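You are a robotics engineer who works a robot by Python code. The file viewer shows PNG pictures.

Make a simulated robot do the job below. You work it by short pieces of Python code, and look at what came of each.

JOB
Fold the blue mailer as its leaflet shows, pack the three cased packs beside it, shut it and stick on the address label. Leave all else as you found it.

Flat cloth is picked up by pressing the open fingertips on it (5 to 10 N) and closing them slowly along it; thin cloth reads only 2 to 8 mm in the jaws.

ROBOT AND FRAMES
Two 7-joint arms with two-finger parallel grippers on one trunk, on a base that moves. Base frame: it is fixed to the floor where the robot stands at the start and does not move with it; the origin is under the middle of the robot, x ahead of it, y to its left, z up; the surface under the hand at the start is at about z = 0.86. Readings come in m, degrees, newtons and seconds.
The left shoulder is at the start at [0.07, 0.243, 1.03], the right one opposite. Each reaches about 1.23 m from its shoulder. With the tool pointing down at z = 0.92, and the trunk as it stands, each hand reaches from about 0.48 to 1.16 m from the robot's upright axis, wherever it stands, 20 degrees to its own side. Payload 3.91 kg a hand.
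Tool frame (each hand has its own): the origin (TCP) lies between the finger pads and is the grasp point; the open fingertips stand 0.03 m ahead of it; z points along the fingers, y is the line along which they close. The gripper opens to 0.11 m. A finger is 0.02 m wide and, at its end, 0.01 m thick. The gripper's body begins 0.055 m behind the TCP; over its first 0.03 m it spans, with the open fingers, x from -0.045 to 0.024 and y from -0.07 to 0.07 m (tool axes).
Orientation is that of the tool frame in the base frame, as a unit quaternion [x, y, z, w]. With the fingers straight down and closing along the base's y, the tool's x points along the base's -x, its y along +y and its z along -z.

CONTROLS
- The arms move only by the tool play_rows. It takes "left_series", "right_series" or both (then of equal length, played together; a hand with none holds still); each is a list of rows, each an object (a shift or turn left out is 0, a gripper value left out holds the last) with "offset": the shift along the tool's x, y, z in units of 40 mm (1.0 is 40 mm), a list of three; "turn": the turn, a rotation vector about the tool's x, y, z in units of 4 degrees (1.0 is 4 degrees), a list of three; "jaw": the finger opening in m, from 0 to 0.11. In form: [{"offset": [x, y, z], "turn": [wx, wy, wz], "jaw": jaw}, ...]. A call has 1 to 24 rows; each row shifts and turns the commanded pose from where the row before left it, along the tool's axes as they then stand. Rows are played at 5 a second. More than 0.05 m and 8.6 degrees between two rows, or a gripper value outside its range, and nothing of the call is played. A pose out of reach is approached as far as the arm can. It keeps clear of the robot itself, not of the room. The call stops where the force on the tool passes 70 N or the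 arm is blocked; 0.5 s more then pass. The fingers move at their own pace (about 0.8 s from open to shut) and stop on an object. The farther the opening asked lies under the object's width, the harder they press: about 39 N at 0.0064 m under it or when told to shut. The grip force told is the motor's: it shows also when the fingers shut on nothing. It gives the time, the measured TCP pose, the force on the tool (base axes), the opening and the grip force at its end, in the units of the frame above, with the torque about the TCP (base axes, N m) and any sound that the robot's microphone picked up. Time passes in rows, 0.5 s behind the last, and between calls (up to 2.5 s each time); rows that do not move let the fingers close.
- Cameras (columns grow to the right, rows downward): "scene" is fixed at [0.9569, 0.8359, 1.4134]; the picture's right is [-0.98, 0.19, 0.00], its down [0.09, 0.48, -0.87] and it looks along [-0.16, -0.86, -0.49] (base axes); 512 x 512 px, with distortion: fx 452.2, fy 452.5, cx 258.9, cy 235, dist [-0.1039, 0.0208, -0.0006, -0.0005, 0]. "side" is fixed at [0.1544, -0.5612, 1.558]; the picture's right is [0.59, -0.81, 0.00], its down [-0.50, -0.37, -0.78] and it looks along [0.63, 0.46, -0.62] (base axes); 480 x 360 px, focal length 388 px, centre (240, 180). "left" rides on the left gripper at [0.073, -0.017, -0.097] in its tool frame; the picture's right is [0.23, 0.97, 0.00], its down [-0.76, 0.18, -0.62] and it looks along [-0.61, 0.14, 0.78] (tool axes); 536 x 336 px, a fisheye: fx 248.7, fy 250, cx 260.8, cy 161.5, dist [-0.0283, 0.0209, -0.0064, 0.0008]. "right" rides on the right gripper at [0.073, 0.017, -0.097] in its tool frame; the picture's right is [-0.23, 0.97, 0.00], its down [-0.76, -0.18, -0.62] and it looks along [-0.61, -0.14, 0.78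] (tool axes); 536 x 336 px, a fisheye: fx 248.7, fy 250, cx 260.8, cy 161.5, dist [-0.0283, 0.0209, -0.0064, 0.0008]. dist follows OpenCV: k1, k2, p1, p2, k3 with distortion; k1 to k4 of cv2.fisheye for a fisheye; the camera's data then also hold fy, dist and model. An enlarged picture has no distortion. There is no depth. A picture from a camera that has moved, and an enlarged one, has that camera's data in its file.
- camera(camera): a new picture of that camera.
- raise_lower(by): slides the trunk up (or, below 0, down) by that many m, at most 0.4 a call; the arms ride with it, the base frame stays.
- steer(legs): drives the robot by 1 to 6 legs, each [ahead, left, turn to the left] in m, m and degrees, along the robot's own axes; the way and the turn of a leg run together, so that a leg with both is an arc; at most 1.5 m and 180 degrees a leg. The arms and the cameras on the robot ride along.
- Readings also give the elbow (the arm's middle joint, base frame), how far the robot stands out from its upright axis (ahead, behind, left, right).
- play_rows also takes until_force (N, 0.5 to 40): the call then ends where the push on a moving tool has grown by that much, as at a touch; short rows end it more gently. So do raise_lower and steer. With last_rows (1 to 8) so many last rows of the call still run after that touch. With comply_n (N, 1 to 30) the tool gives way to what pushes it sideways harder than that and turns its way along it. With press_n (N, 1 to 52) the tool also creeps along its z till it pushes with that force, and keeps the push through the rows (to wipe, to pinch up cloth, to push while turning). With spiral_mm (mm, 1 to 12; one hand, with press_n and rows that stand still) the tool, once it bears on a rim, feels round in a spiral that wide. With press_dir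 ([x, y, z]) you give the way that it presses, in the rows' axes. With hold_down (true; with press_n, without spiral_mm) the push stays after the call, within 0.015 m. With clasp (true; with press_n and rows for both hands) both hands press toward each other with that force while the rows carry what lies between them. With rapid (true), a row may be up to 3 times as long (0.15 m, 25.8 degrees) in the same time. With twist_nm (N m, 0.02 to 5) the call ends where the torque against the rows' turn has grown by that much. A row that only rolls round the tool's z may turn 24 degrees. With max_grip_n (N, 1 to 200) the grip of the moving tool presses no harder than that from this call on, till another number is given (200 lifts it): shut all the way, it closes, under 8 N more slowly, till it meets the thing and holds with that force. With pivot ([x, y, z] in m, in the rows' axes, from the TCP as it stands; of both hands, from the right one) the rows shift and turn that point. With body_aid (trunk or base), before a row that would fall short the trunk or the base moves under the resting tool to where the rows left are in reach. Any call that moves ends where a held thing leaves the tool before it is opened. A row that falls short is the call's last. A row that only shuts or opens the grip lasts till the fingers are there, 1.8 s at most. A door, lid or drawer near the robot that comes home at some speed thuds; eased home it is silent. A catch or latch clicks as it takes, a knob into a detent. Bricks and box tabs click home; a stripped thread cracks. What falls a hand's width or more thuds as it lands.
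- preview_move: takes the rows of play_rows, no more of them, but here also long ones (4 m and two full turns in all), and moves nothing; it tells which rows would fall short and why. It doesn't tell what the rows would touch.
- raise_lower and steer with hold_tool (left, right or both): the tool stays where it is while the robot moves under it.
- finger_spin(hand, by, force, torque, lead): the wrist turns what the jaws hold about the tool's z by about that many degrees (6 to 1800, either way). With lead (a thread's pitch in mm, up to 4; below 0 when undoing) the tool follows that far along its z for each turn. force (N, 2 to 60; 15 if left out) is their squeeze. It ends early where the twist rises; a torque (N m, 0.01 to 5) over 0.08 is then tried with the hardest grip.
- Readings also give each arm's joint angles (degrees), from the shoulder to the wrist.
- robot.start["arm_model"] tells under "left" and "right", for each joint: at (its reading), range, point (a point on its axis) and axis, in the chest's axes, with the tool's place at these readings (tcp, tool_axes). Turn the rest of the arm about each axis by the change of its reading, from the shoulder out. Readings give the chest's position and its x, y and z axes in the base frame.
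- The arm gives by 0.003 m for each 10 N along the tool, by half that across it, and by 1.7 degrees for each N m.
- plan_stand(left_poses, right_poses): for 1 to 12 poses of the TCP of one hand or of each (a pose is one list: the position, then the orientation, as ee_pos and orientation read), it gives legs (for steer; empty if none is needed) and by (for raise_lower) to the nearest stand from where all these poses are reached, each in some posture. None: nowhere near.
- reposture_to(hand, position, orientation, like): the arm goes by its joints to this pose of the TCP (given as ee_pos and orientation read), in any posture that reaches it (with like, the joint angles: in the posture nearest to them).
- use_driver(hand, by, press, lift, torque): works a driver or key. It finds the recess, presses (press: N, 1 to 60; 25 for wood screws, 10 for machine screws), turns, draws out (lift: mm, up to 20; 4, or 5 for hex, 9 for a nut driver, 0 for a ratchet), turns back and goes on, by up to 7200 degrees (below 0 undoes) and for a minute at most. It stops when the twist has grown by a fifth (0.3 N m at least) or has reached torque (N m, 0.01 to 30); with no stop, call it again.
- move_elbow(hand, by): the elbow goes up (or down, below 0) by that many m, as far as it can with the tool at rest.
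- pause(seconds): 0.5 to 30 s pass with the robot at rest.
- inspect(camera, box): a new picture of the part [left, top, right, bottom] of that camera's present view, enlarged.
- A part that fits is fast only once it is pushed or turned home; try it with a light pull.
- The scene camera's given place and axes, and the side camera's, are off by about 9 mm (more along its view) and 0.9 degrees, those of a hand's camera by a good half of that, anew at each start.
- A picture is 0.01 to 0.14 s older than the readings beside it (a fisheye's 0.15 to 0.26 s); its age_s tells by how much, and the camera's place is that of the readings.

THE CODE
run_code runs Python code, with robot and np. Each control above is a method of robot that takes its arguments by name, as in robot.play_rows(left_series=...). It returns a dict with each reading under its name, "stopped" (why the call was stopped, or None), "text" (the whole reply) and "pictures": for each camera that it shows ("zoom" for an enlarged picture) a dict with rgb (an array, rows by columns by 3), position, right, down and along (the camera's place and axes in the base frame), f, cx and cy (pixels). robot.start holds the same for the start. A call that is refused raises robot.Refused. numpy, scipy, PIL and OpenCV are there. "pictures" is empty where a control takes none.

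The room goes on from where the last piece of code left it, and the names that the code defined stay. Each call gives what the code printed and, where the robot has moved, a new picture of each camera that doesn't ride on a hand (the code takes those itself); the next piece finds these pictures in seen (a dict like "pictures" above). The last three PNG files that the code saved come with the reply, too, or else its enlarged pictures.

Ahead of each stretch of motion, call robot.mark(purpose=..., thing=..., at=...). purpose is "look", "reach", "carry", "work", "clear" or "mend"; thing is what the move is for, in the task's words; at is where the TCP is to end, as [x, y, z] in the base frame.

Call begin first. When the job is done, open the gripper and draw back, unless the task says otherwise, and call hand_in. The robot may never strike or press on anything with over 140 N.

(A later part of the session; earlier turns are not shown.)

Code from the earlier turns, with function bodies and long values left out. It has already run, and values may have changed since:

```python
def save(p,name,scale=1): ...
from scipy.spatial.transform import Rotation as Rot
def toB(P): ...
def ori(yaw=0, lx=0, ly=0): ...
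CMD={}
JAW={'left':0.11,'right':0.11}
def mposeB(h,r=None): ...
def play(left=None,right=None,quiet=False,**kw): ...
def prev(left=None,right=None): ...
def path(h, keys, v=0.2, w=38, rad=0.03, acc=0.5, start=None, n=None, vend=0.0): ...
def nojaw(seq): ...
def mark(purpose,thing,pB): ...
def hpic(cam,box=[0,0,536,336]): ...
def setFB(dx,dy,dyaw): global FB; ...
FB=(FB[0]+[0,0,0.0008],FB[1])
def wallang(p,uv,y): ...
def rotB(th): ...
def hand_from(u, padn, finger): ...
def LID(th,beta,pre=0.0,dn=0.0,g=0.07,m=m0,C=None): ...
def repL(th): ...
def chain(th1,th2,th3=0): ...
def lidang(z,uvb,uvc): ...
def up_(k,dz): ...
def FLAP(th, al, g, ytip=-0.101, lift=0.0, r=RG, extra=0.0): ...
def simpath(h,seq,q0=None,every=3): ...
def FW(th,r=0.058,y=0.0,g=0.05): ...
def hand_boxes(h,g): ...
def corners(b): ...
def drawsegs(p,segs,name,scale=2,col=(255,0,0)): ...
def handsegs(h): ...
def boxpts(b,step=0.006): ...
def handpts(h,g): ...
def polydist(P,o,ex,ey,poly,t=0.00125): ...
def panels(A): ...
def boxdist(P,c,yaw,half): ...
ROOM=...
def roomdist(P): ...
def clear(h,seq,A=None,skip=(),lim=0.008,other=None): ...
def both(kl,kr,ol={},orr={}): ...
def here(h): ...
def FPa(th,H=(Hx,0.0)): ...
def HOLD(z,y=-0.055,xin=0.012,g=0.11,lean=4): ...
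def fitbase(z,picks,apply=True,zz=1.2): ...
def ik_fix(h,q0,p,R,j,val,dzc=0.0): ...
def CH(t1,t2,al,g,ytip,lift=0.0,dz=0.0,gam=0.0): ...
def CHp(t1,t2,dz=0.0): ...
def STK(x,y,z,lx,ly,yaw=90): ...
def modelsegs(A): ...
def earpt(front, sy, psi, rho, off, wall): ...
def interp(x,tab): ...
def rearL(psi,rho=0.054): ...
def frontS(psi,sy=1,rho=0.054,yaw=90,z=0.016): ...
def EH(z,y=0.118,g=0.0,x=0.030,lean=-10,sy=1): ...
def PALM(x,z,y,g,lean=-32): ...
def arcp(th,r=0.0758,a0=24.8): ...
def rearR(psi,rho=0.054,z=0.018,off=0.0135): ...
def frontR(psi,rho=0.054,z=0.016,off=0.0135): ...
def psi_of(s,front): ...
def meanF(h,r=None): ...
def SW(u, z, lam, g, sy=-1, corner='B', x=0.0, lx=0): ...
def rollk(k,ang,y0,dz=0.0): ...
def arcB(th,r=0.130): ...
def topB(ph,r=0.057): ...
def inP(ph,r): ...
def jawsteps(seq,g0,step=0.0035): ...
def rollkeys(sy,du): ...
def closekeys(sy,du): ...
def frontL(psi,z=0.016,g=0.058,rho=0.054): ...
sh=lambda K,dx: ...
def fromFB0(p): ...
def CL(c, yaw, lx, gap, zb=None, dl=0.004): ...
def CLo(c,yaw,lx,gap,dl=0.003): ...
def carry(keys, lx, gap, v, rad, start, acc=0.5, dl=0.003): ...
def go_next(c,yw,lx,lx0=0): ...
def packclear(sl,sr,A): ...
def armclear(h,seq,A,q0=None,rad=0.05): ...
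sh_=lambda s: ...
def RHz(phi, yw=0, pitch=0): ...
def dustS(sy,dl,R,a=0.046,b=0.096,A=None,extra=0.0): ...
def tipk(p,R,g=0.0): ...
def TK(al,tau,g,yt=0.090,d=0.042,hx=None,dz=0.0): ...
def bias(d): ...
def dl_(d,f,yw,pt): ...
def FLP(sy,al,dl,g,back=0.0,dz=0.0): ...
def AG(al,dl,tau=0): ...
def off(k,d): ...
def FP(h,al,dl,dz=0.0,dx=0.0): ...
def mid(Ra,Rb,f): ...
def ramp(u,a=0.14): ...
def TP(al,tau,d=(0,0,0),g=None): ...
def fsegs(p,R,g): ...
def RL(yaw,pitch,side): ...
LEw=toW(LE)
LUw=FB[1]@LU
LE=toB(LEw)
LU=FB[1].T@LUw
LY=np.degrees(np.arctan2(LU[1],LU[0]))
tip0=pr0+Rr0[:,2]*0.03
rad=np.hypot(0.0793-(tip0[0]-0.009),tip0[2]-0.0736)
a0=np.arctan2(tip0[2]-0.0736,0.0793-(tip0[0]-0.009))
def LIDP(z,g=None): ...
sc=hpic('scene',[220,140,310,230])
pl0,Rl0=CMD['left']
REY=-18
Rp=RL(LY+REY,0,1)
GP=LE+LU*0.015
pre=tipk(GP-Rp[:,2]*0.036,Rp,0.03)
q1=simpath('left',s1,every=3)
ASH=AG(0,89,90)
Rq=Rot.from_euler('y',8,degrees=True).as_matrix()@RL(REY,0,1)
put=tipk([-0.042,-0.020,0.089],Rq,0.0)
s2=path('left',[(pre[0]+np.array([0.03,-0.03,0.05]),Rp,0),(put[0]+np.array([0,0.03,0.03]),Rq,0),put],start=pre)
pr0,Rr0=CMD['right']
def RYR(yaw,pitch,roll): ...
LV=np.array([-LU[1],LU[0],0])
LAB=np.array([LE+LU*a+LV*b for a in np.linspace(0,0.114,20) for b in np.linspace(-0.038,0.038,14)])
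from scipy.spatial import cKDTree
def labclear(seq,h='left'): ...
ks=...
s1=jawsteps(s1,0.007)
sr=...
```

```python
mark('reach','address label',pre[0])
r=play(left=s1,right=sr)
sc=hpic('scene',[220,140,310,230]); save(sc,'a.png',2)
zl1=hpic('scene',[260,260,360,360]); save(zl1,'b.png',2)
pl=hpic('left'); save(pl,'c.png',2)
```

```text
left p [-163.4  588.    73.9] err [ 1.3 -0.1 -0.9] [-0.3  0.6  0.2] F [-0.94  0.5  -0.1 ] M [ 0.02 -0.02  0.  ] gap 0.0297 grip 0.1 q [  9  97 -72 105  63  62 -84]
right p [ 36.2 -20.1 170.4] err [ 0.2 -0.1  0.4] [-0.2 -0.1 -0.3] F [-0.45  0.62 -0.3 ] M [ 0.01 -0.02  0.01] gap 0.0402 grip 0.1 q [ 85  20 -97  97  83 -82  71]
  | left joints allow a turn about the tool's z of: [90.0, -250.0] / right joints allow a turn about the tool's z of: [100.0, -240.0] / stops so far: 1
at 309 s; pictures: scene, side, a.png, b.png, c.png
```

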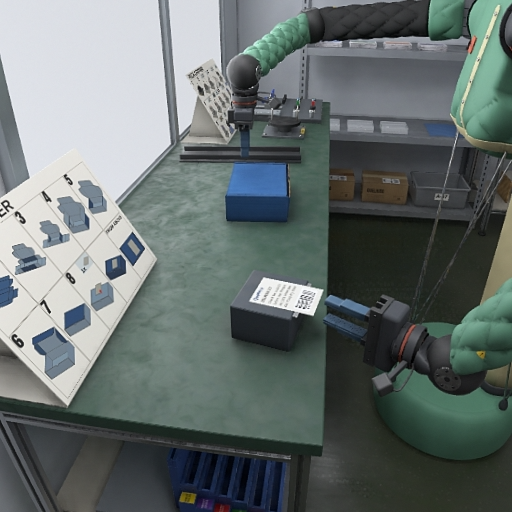

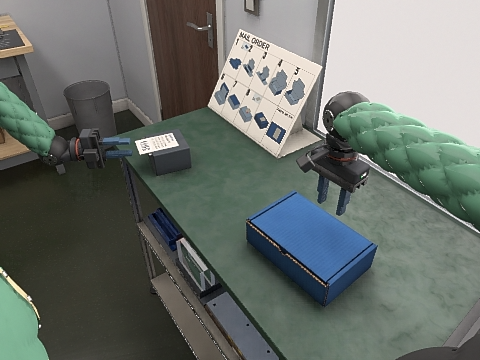

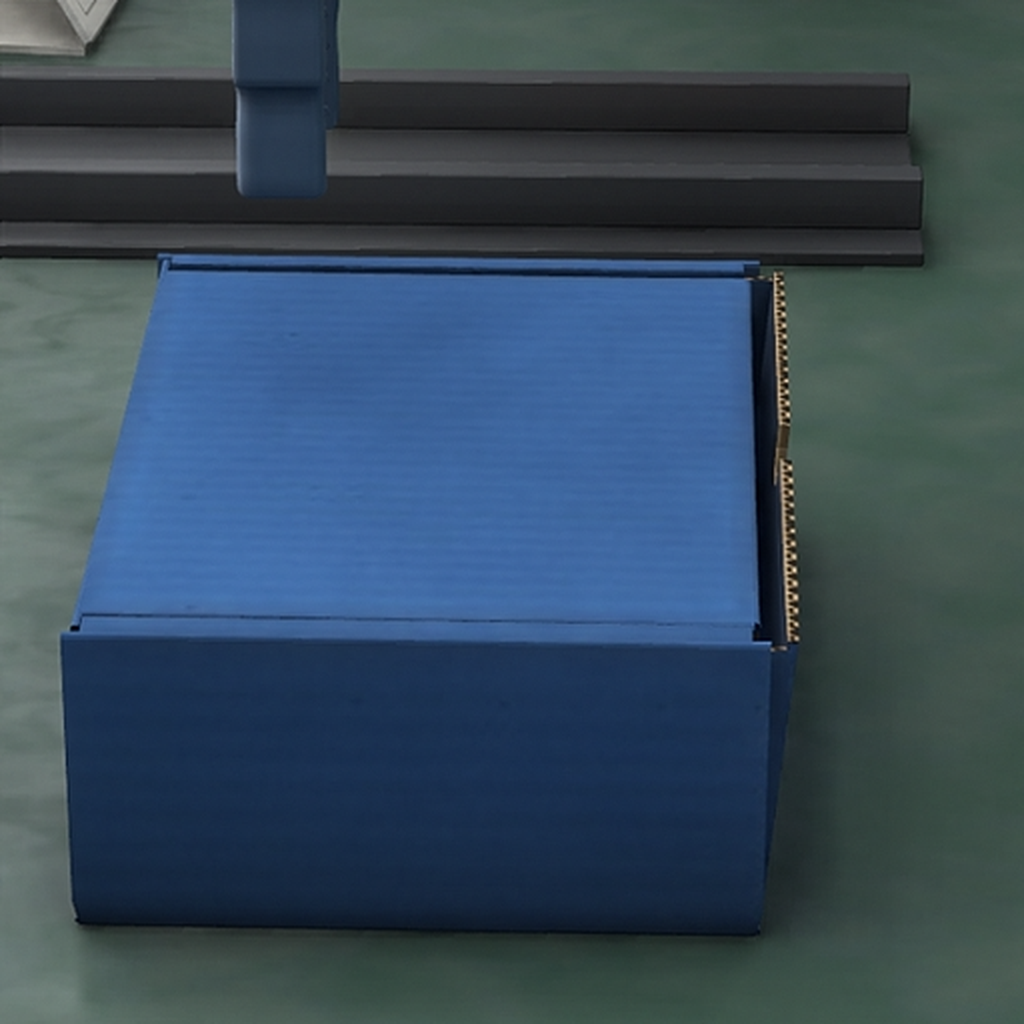

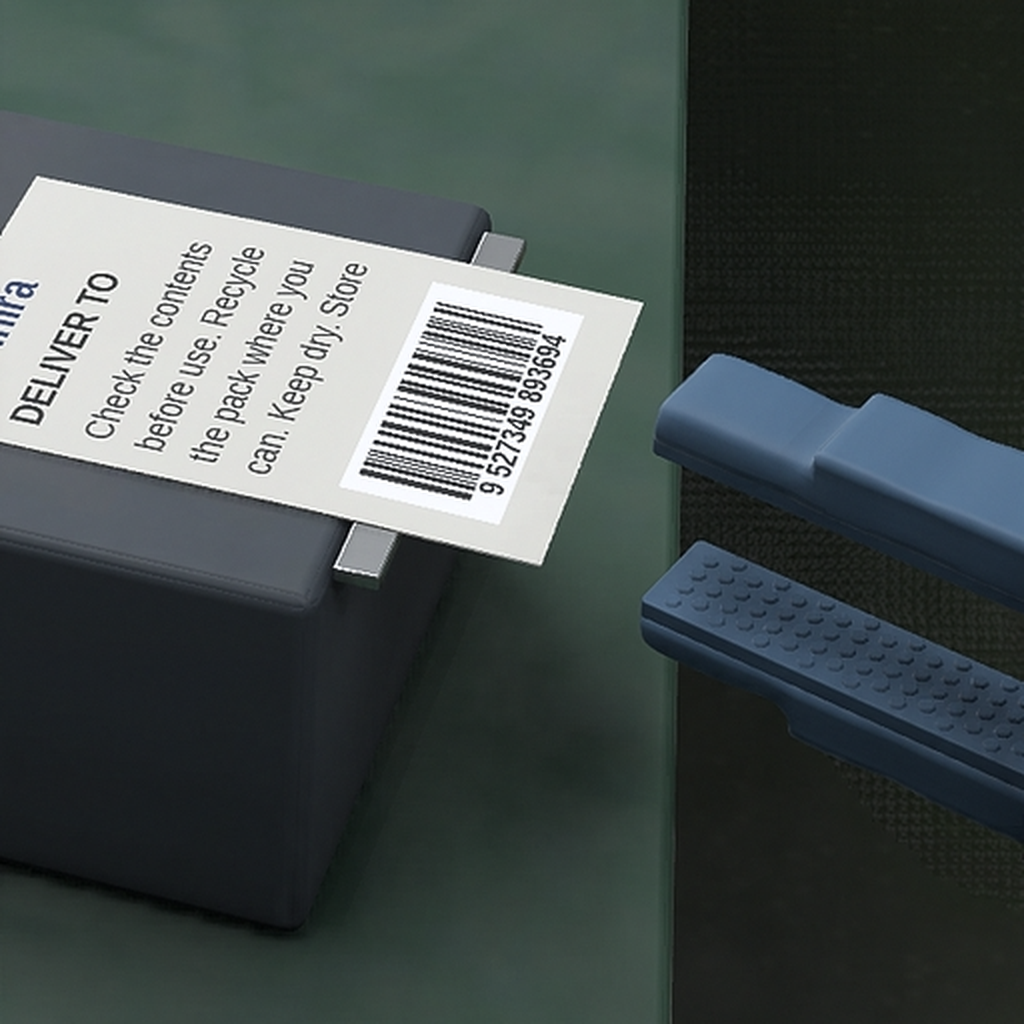

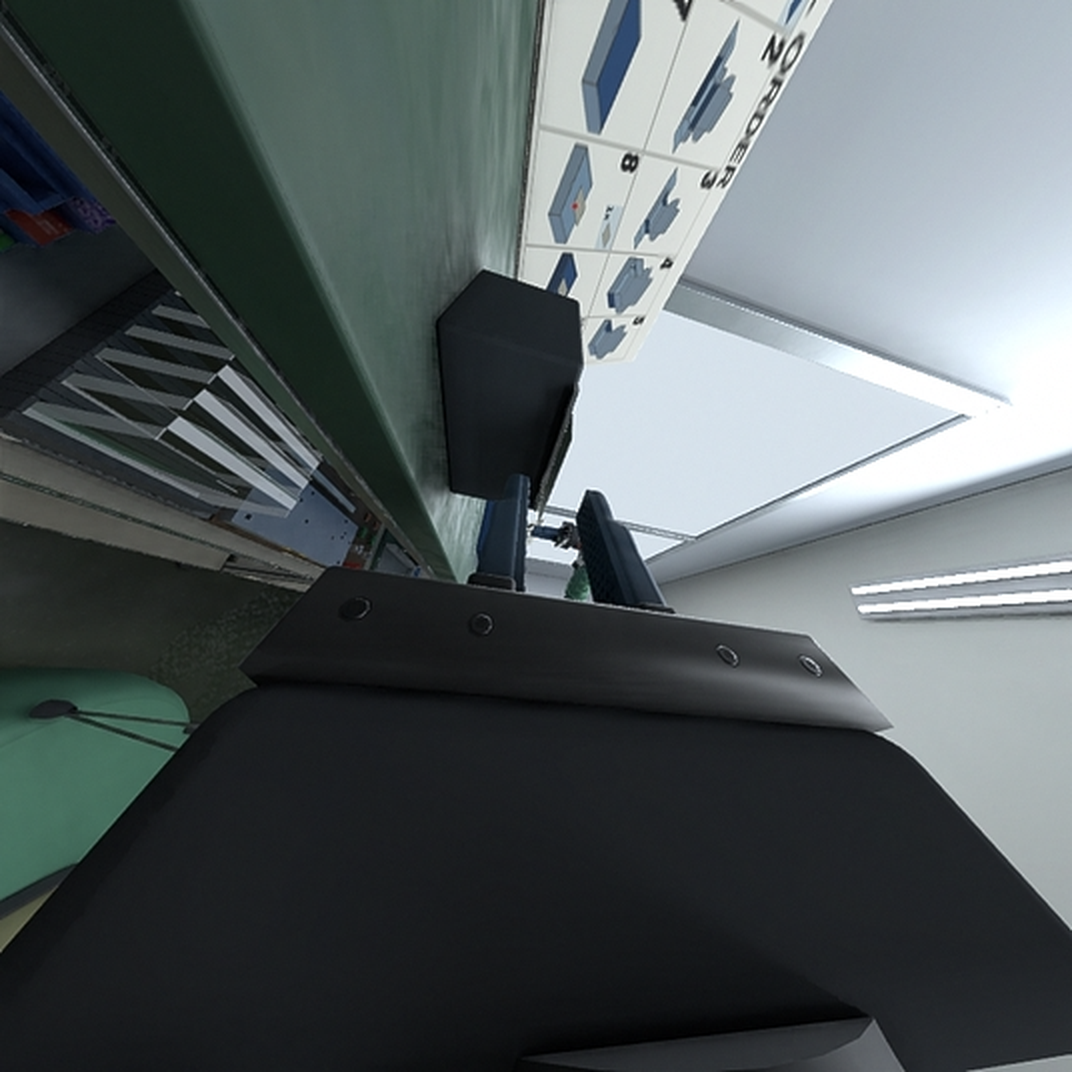

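```python
zl=hpic('left',[225,60,335,170]); save(zl,'a.png',2)
c=[LE+LV*0.038,LE-LV*0.038,LE-LV*0.038+LU*0.114,LE+LV*0.038+LU*0.114]
p,R=mposeB('left')
drawsegs(zl,list(zip(c,c[1:]+c[:1]))+fsegs(p,R,0.030),'b.png',2)
drawsegs(zl1,list(zip(c,c[1:]+c[:1]))+fsegs(p,R,0.030),'c.png',2)
```

```text
at 309 s; pictures: a.png, b.png, c.png
```

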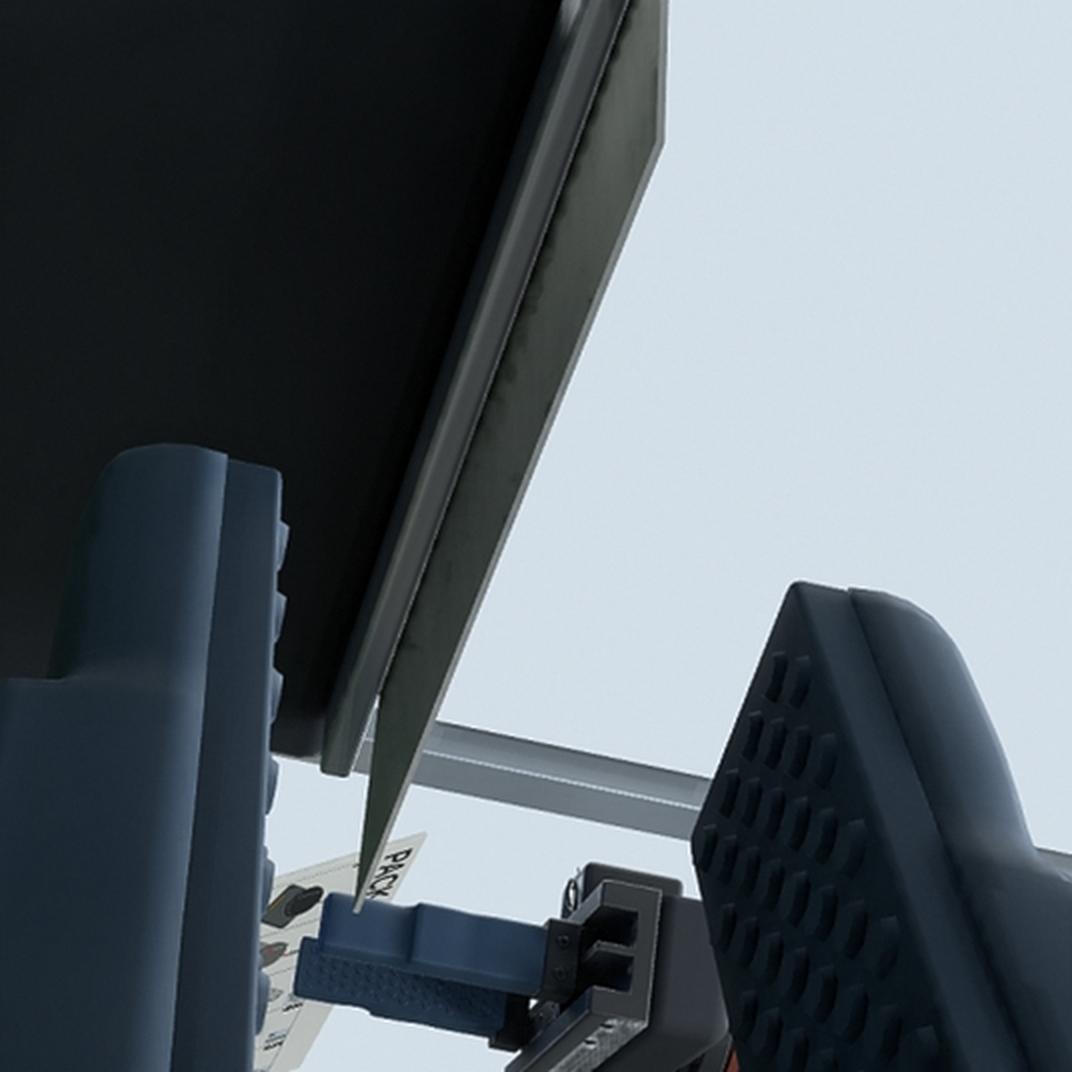

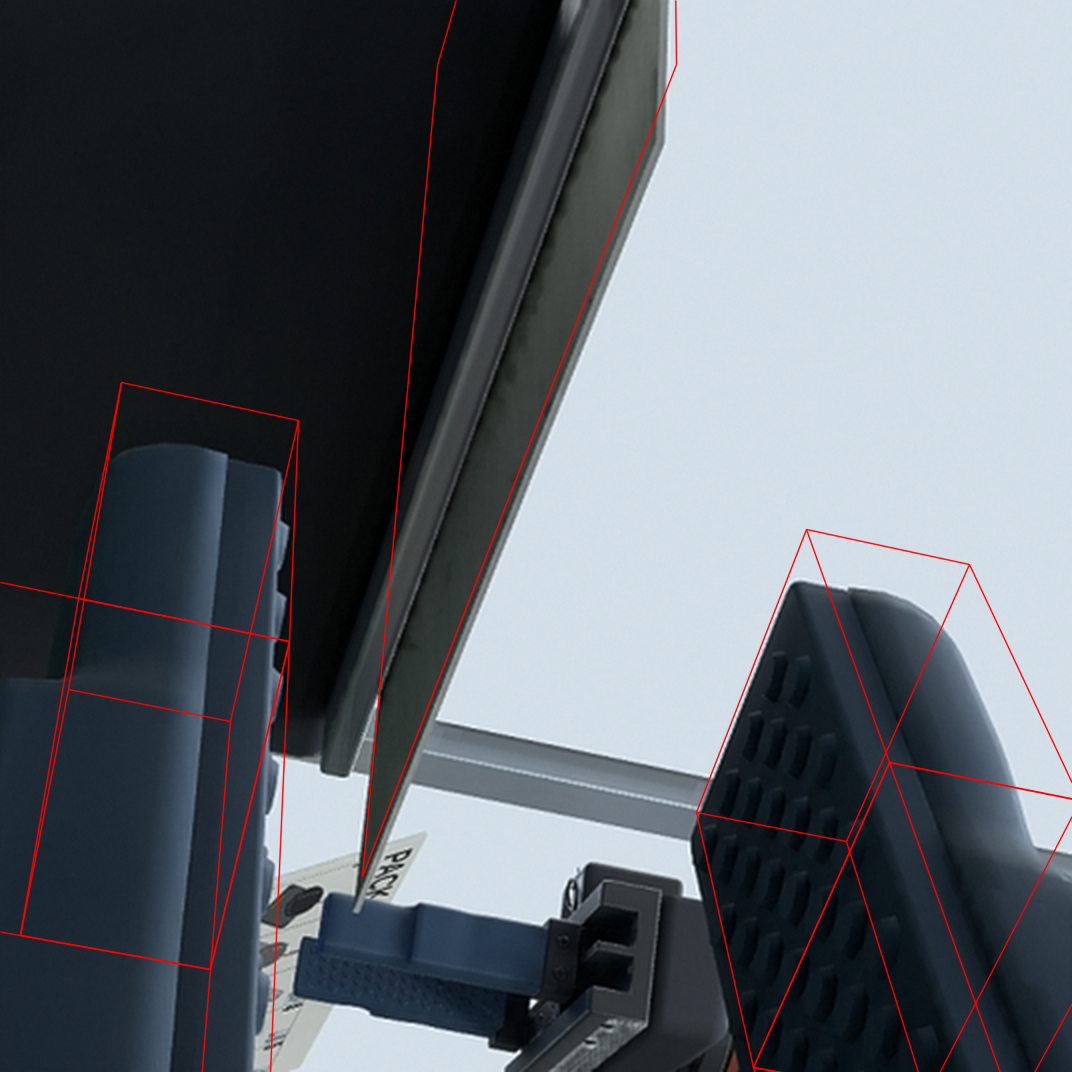

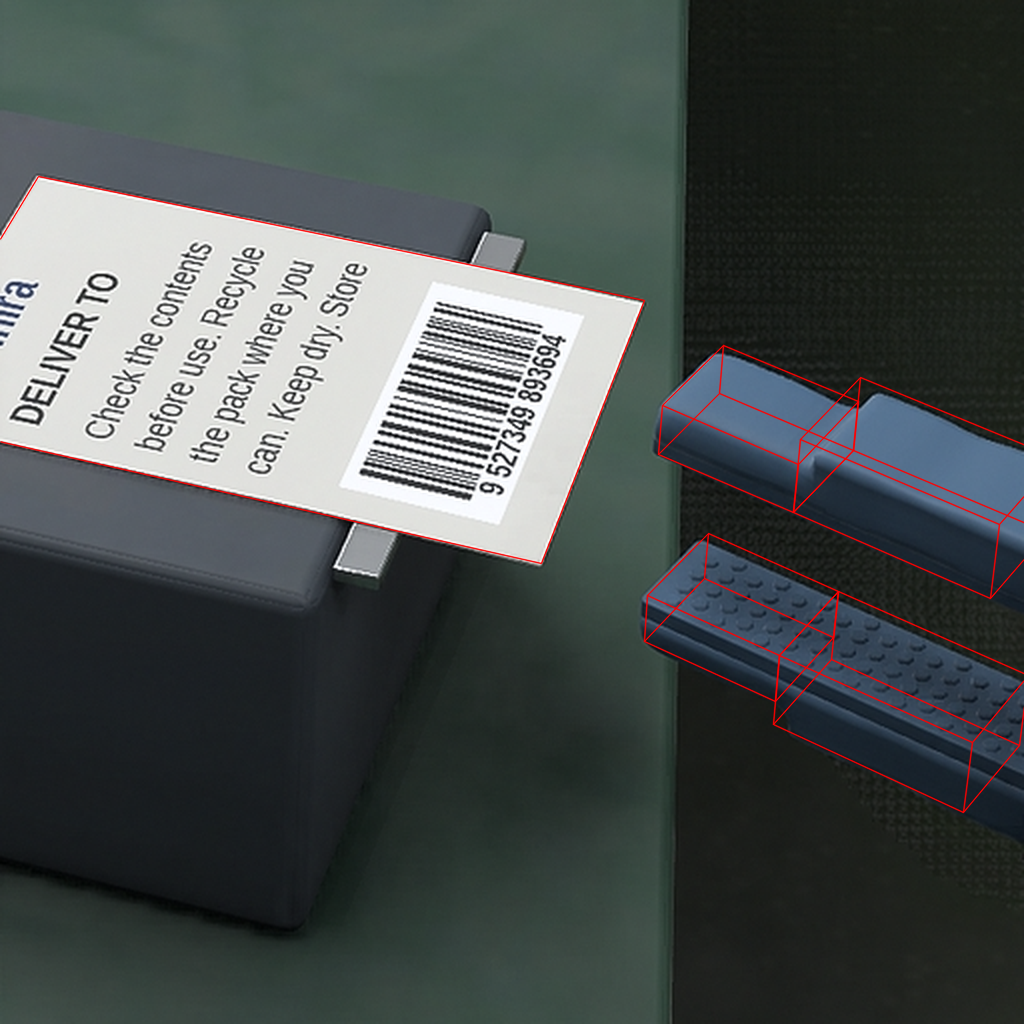

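```python
GP=LE+LU*0.015+np.array([-0.001,0,0.0017])
kg=tipk(GP,Rp,0.014)
sl=jawsteps(path('left',[kg],v=0.06,acc=0.4),0.03)+[(kg[0],kg[1],0.0)]
print([s[2] for s in sl])
mark('reach','address label',kg[0])
r=play(left=sl)
zl1=hpic('scene',[240,260,350,370]); save(zl1,'b.png',2)
zl=hpic('left',[225,60,335,170]); save(zl,'a.png',1.5)
```

```text
[None, 0.024688988736472062, 0.019311011263527935, None, 0.014, 0.0]
left p [-135.2  566.2   75.8] err [ 1.3 -0.8 -0.7] [-0.   0.4  0.2] F [-2.1   0.65  2.2 ] M [ 0.1  -0.16  0.04] gap 0.0003 grip 39.5 q [ 10  95 -69 105  64  58 -84]
right p [ 36.1 -20.4 170.5] err [ 0.1 -0.4  0.5] [-0.2 -0.1 -0.3] F [-0.41 -0.91 -0.2 ] M [-0.04 -0.01  0.01] gap 0.0402 grip 0.1 q [ 85  20 -97  97  83 -82  71]
  | left joints allow a turn about the tool's z of: [90.0, -250.0] / stops so far: 1
at 311 s; pictures: scene, side, b.png, a.png
```

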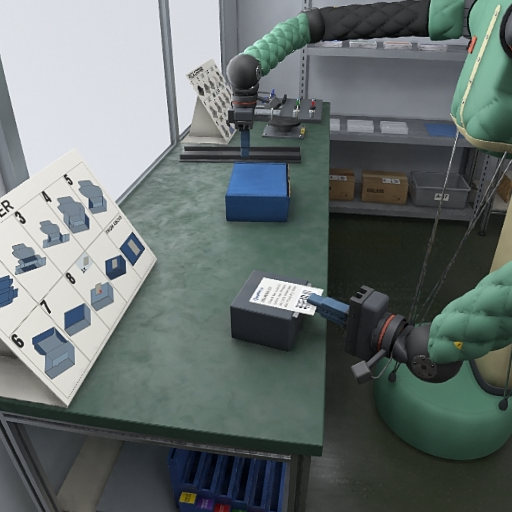

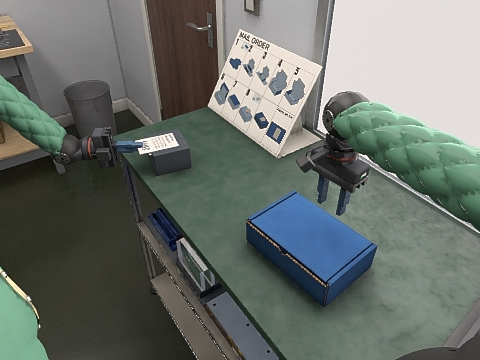

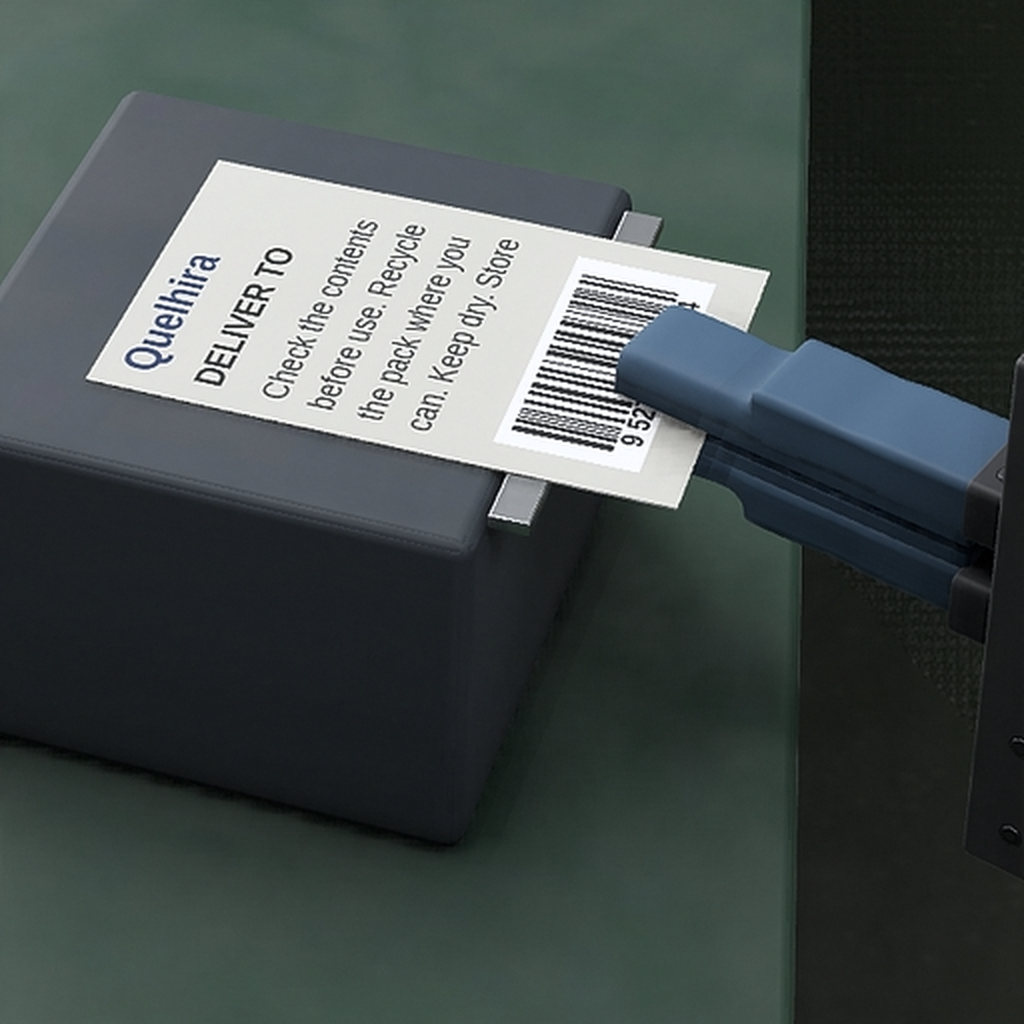

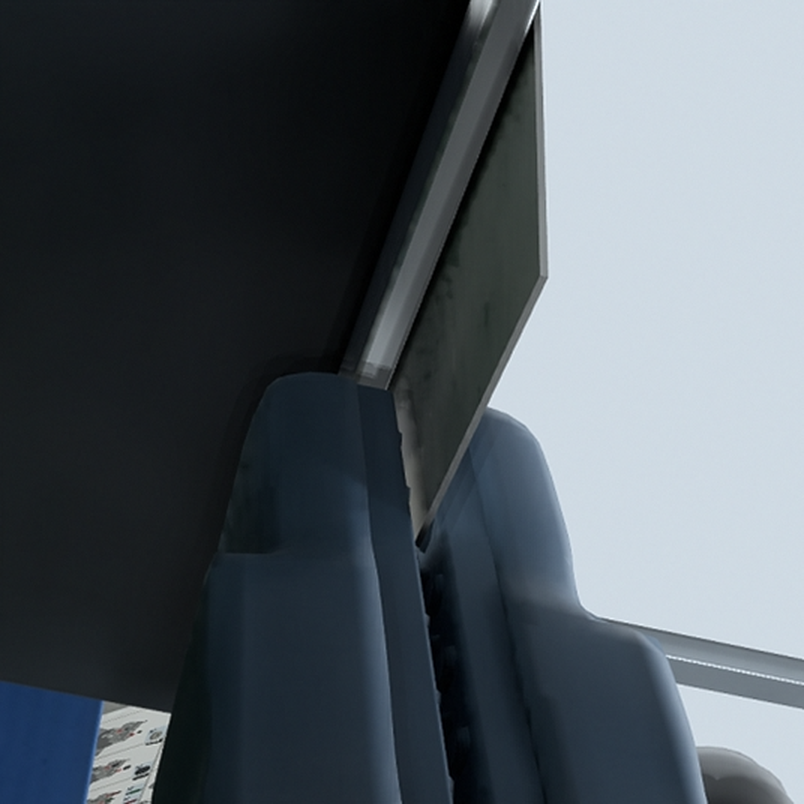

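```python
pm,Rm=mposeB('left')
LREL=[Rm.T@(q-pm) for q in c]   # label corners in the tool frame
kg=CMD['left']
sl=[(kg[0]-LU*a*0.5+np.array([0,0,a]),kg[1],None) for a in (0.002,0.005,0.009,0.013,0.017)]
mark('carry','address label',sl[-1][0])
r=play(left=sl,until_force=12)
zl1=hpic('scene',[225,250,345,370]); save(zl1,'b.png',2)
p,R=mposeB('left'); cc=[p+R@q for q in LREL]
drawsegs(zl1,list(zip(cc,cc[1:]+cc[:1])),'b.png',2)
zl=hpic('left',[215,20,365,170]); drawsegs(zl,list(zip(cc,cc[1:]+cc[:1])),'a.png',2)
```

```text
left p [-143.8  569.6   91.7] err [ 0.8 -0.1 -1.8] [-0.   0.5  0.1] F [0.79 0.59 0.1 ] M [-0.02  0.01 -0.01] gap 0.0002 grip 39.0 q [ 10  98 -70 107  64  59 -84]
right p [ 36.3 -20.3 170.3] err [ 0.3 -0.3  0.3] [-0.2 -0.1 -0.3] F [ 1.09  0.15 -0.9 ] M [ 0.02  0.02 -0.01] gap 0.0402 grip 0.0 q [ 85  20 -97  97  83 -82  71]
  | left joints allow a turn about the tool's z of: [90.0, -250.0] / stops so far: 1
at 312 s; pictures: scene, side, b.png, a.png
```

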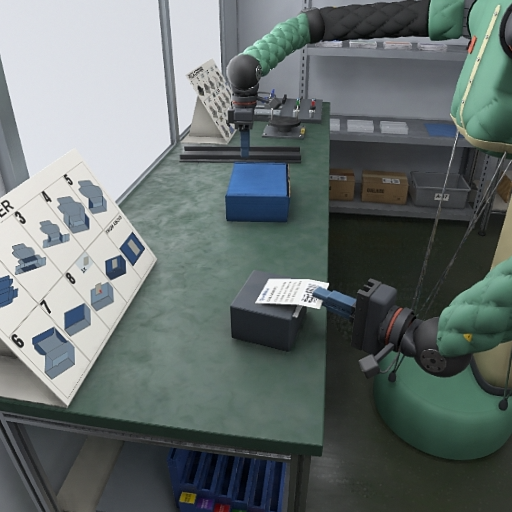

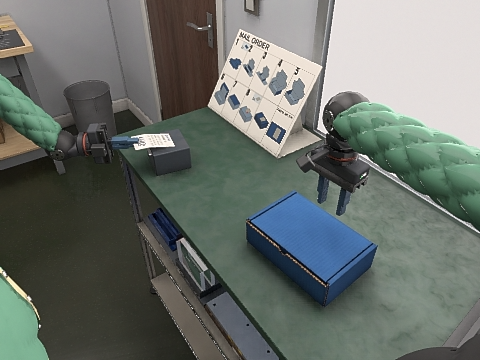

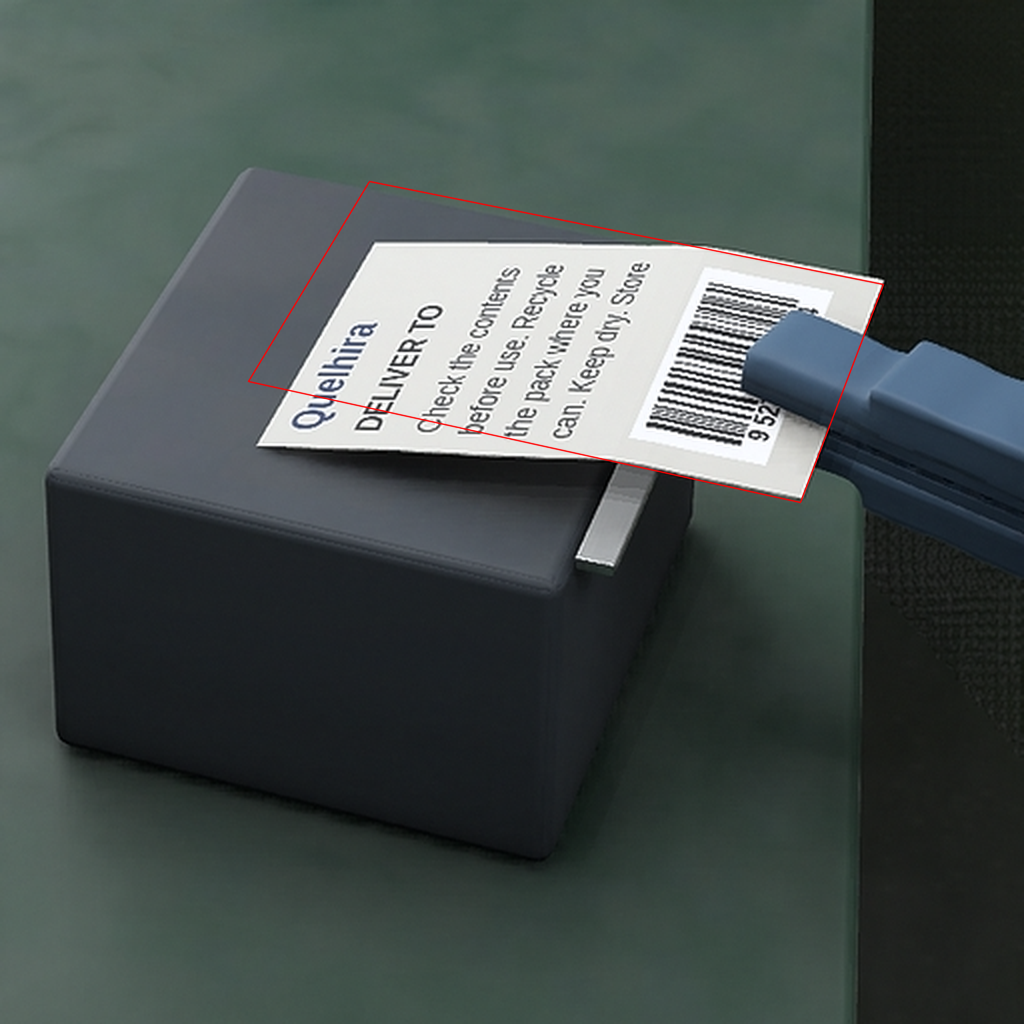

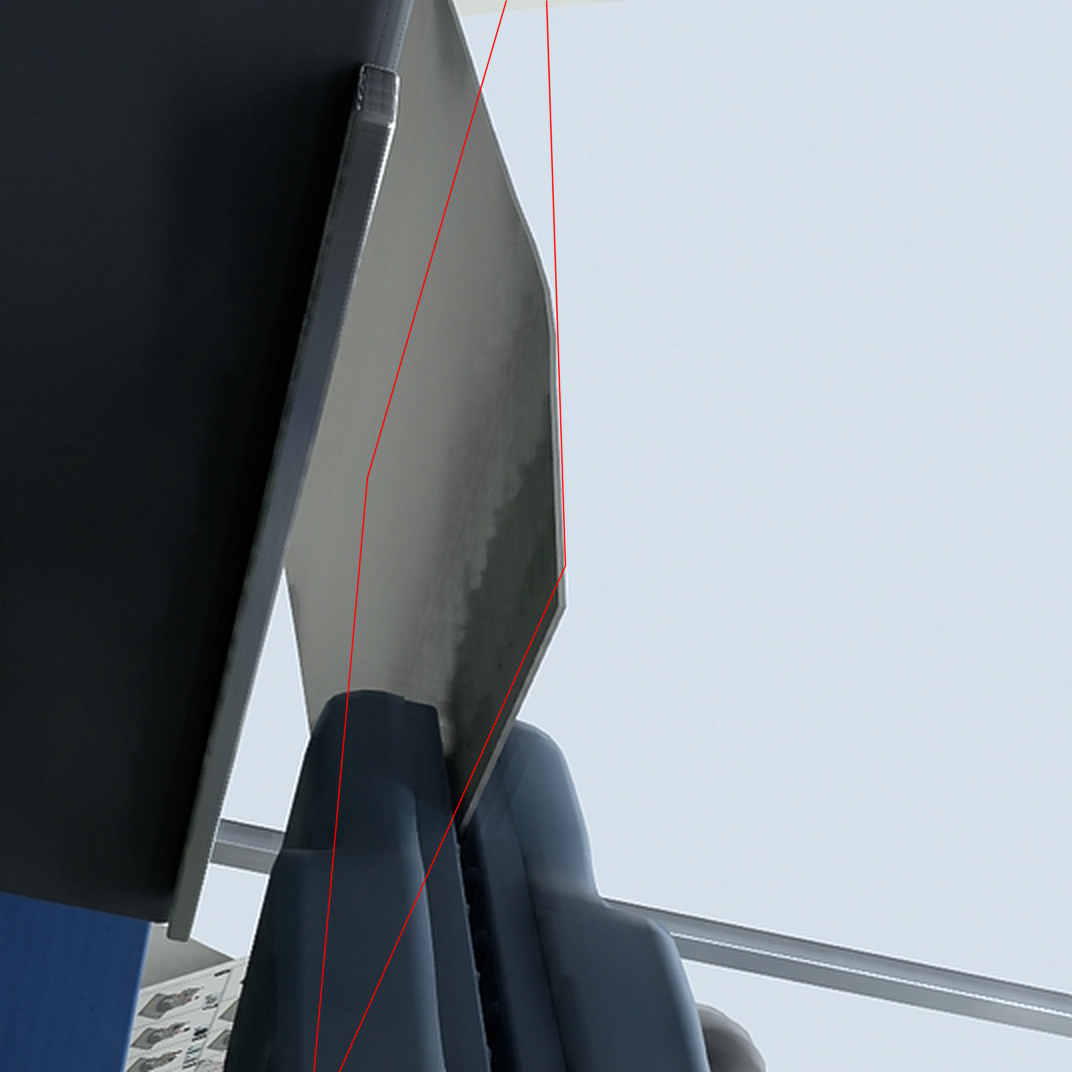

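```python
pl0,Rl0=CMD['left']
Rq0=RL(REY,0,1)
# label frame in the tool: near-edge middle
ne=(LREL[0]+LREL[1])/2; print(np.round(ne*1000,1), np.round(Rq0@(LREL[3]-LREL[0])*1000,1))
def LP(x,y,z,pitch=0,yaw=0,g=None):
    R=Rot.from_euler('z',yaw,degrees=True).as_matrix()@Rot.from_euler('y',pitch,degrees=True).as_matrix()@Rq0
    return (np.array([x,y,z])-R@ne,R,g)
k1=(pl0+np.array([-0.005,-0.02,0.07]),Rl0,None); k2=LP(-0.065,0.16,0.160)
sl=nojaw(path('left',[k1,k2],v=[0.12,0.2],w=30,rad=0.06,acc=0.6))
print(len(sl)); simpath('left',sl,every=4); clear('left',sl,ASH,skip=('D','H','N'),other=here('right'),lim=0.02); prev(left=sl)
mark('carry','address label',sl[-1][0])
r=play(left=sl)
p,R=mposeB('left'); cc=[p+R@q for q in LREL]
sc=hpic('scene',[205,125,345,265]); drawsegs(sc,list(zip(cc,cc[1:]+cc[:1])),'b.png',2)
s2=hpic('side',[175,130,385,315]); drawsegs(s2,list(zip(cc,cc[1:]+cc[:1])),'a.png',2)
```

```text
[-4.2 -0.9 14.9] [114.   -0.4   0.7]
16
0 [-145.  569.   97.] [ 10  97 -69 107  64  59 -84] err 0 0 elb [-0.54  0.76  0.53] wr [-0.3   0.68  0.1 ]
4 [-145.  526.  159.] [ 12 102 -68 116  70  55 -88] err 0 0 elb [-0.55  0.75  0.57] wr [-0.3   0.63  0.16]
8 [-117.  374.  162.] [  16   92  -64  128   97   45 -121] err 0 0 elb [-0.53  0.76  0.48] wr [-0.29  0.46  0.16]
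12 [-88. 223. 161.] [  25   74  -67  133  124   50 -158] err 0 0 elb [-0.47  0.72  0.33] wr [-0.27  0.29  0.16]
15 [-78. 169. 161.] [  39   67  -81  133  130   59 -164] err 0 0 elb [-0.4   0.68  0.31] wr [-0.26  0.23  0.16]
clear left {'disp/tip': (np.float64(17.0), 0)}
preview: every row is in reach
left p [-75.9 166.8 160.5] err [ 2.1 -1.8 -0.4] [-0.2  0.7 -0.3] F [0.59 0.55 0.  ] M [ 0.01 -0.02  0.  ] gap 0.0002 grip 39.0 q [  24   66  -65  134  131   54 -168]
right p [ 36.3 -20.2 170.4] err [ 0.3 -0.2  0.4] [-0.2 -0.1 -0.3] F [-0.04  0.19  0.5 ] M [ 0.   -0.01 -0.02] gap 0.0402 grip 0.1 q [ 85  20 -97  97  83 -82  71]
  | left joints allow a turn about the tool's z of: [10.0, -360.0] / stops so far: 1
at 316 s; pictures: scene, side, b.png, a.png
```

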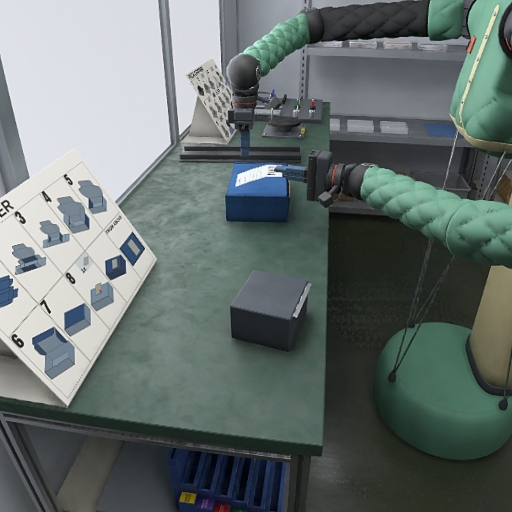

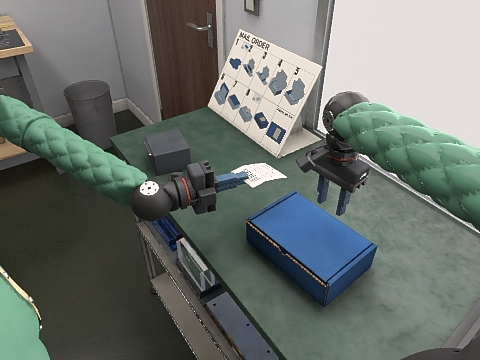

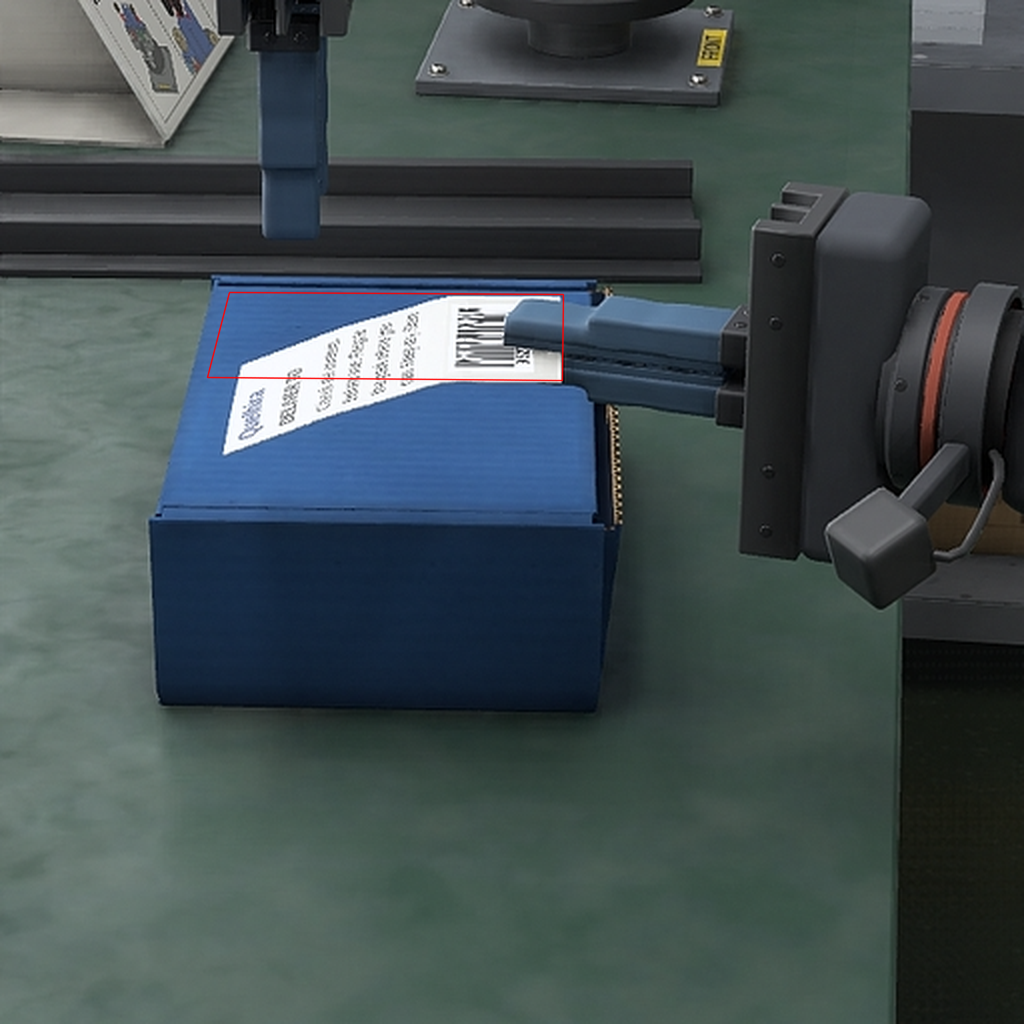

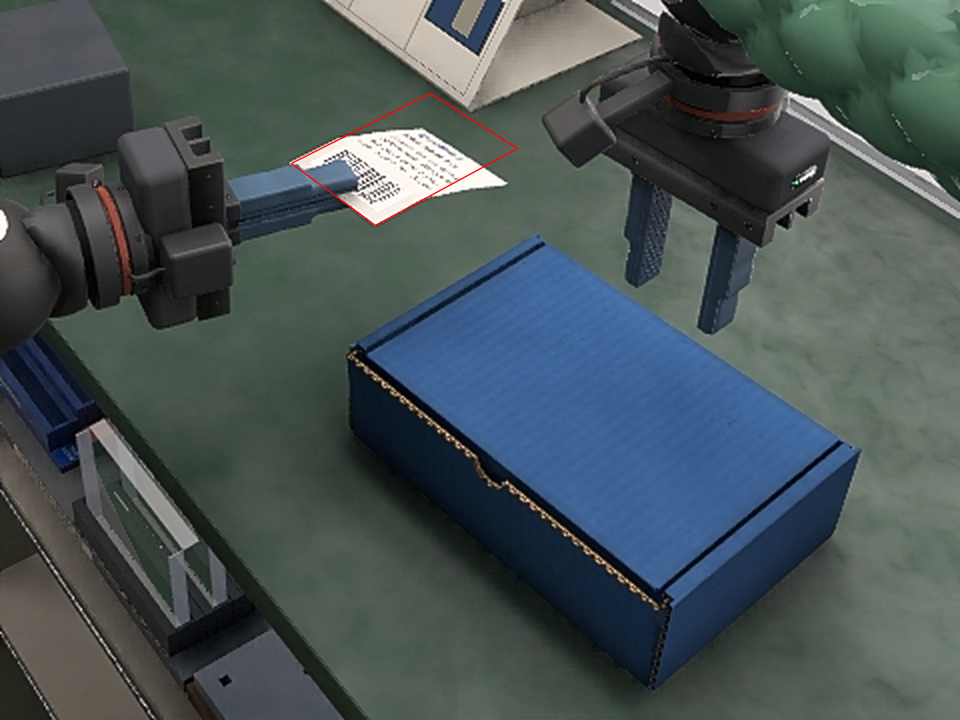

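```python
OL=np.array([-0.002,0.0015,0.0005])
ks=[off(LP(-0.053,0.035,0.134,4),OL),off(LP(-0.0495,-0.020,0.118,5),OL)]
s1=nojaw(path('left',ks,v=0.15,w=30,rad=0.03,acc=0.6))
s2=[off(LP(x,-0.020,z,t),OL) for x,z,t in ((-0.0495,0.114,5),(-0.0497,0.109,5.5),(-0.0515,0.104,7.5),(-0.0533,0.099,10),(-0.0545,0.095,12.5),(-0.055,0.0928,13.5))]
pe,Re,_=s2[-1]
s3=path('left',[(pe-Re[:,2]*0.03,Re,0.008),(pe+np.array([-0.07,0.06,0.05]),Re,0.02)],start=(pe,Re,0.008))
simpath('left',s1+s2+s3,every=2)
clear('left',s1+s2+s3,ASH,skip=('D','H','N'),other=here('right'),lim=0.02)
prev(left=s1+s2+s3)
```

```text
0 [-78. 165. 160.] [  30   66  -72  133  130   56 -167] err 0 0 elb [-0.42  0.68  0.28] wr [-0.26  0.22  0.16]
2 [-75. 132. 154.] [  41   63  -84  132  133   61 -167] err 0 0 elb [-0.37  0.66  0.29] wr [-0.26  0.19  0.16]
4 [-71.  79. 143.] [  51   56  -95  131  137   68 -167] err 0 0 elb [-0.31  0.62  0.28] wr [-0.25  0.14  0.15]
6 [-67.  26. 131.] [  59   49 -103  128  141   75 -165] err 0 0 elb [-0.25  0.56  0.29] wr [-0.25  0.08  0.14]
8 [-65.  -6. 122.] [  63   44 -108  126  143   78 -164] err 0 0 elb [-0.21  0.53  0.29] wr [-0.24  0.05  0.14]
10 [-64. -10. 117.] [  64   43 -110  126  143   79 -162] err 0 0 elb [-0.2   0.52  0.3 ] wr [-0.24  0.05  0.13]
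12 [-66. -10. 107.] [  65   43 -111  126  145   79 -161] err 0 0 elb [-0.2   0.52  0.3 ] wr [-0.25  0.05  0.13]
14 [-69. -10.  99.] [  67   43 -112  126  151   78 -160] err 0 0 elb [-0.2   0.52  0.31] wr [-0.25  0.05  0.14]
16 [-75.  -8.  99.] [  67   43 -113  127  152   79 -160] err 0 0 elb [-0.19  0.52  0.32] wr [-0.25  0.05  0.14]
18 [-110.   16.  118.] [  68   46 -115  133  150   81 -161] err 0 0 elb [-0.21  0.54  0.33] wr [-0.29  0.07  0.16]
20 [-136.   46.  144.] [  69   50 -116  138  149   82 -162] err 0 0 elb [-0.23  0.57  0.34] wr [-0.31  0.11  0.19]
21 [-139.   50.  147.] [  69   51 -116  139  149   82 -162] err 0 0 elb [-0.23  0.58  0.34] wr [-0.31  0.11  0.19]
clear left {'f/fing': (np.float64(7.3), 16), 'f/tip': (np.float64(12.5), 16), 'lid/fing': (np.float64(3.2), 16), 'lid/tip': (np.float64(2.6), 16), 'tuck/fing': (np.float64(5.0), 16), 'tuck/tip': (np.float64(10.0), 16)}
preview: every row is in reach
at 316 s; pictures: scene, side
```

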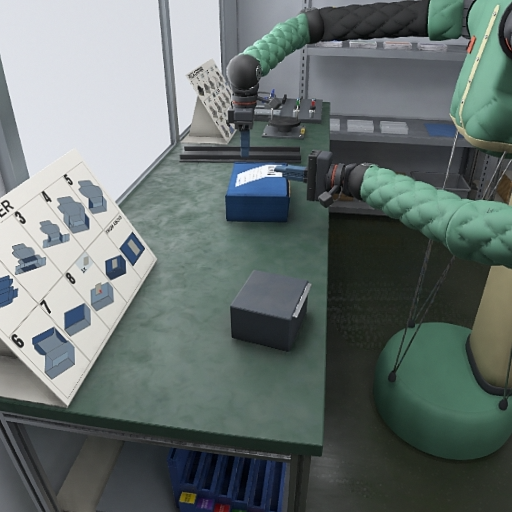

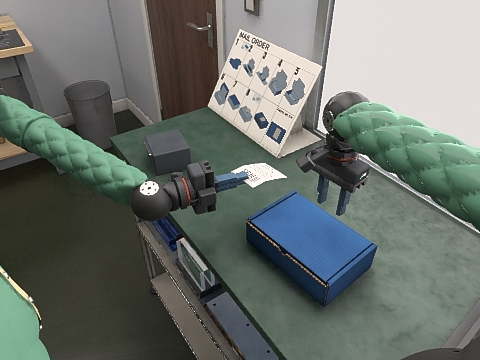

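```python
mark('carry','address label',s2[-1][0])
r=play(left=s1)
TG=[np.array([x,y,0.0747]) for x,y in ((-0.057,0.018),(-0.057,-0.058),(0.057,-0.058),(0.057,0.018))]; TGS=list(zip(TG,TG[1:]+TG[:1]))
sc=hpic('scene',[220,135,320,235]); drawsegs(sc,TGS,'b.png',2)
sd=hpic('side',[235,180,385,315]); drawsegs(sd,TGS,'a.png',2)
pr=hpic('right',[150,20,400,200]); drawsegs(pr,TGS,'c.png',2)
```

```text
left p [-62.6 -10.7 119.9] err [ 1.7 -0.8 -0.7] [-0.1  0.5 -0.1] F [0.44 0.31 0.7 ] M [0.02 0.02 0.01] gap 0.0002 grip 39.5 q [  48   46  -91  127  141   72 -173]
right p [ 36.4 -20.2 170.2] err [ 0.4 -0.2  0.2] [-0.2 -0.1 -0.3] F [0.  0.  0.3] M [ 0.01  0.   -0.03] gap 0.0402 grip 0.0 q [ 85  20 -98  97  84 -82  72]
  | left joints allow a turn about the tool's z of: [40.0, -360.0] / stops so far: 1
at 318 s; pictures: scene, side, b.png, a.png, c.png
```

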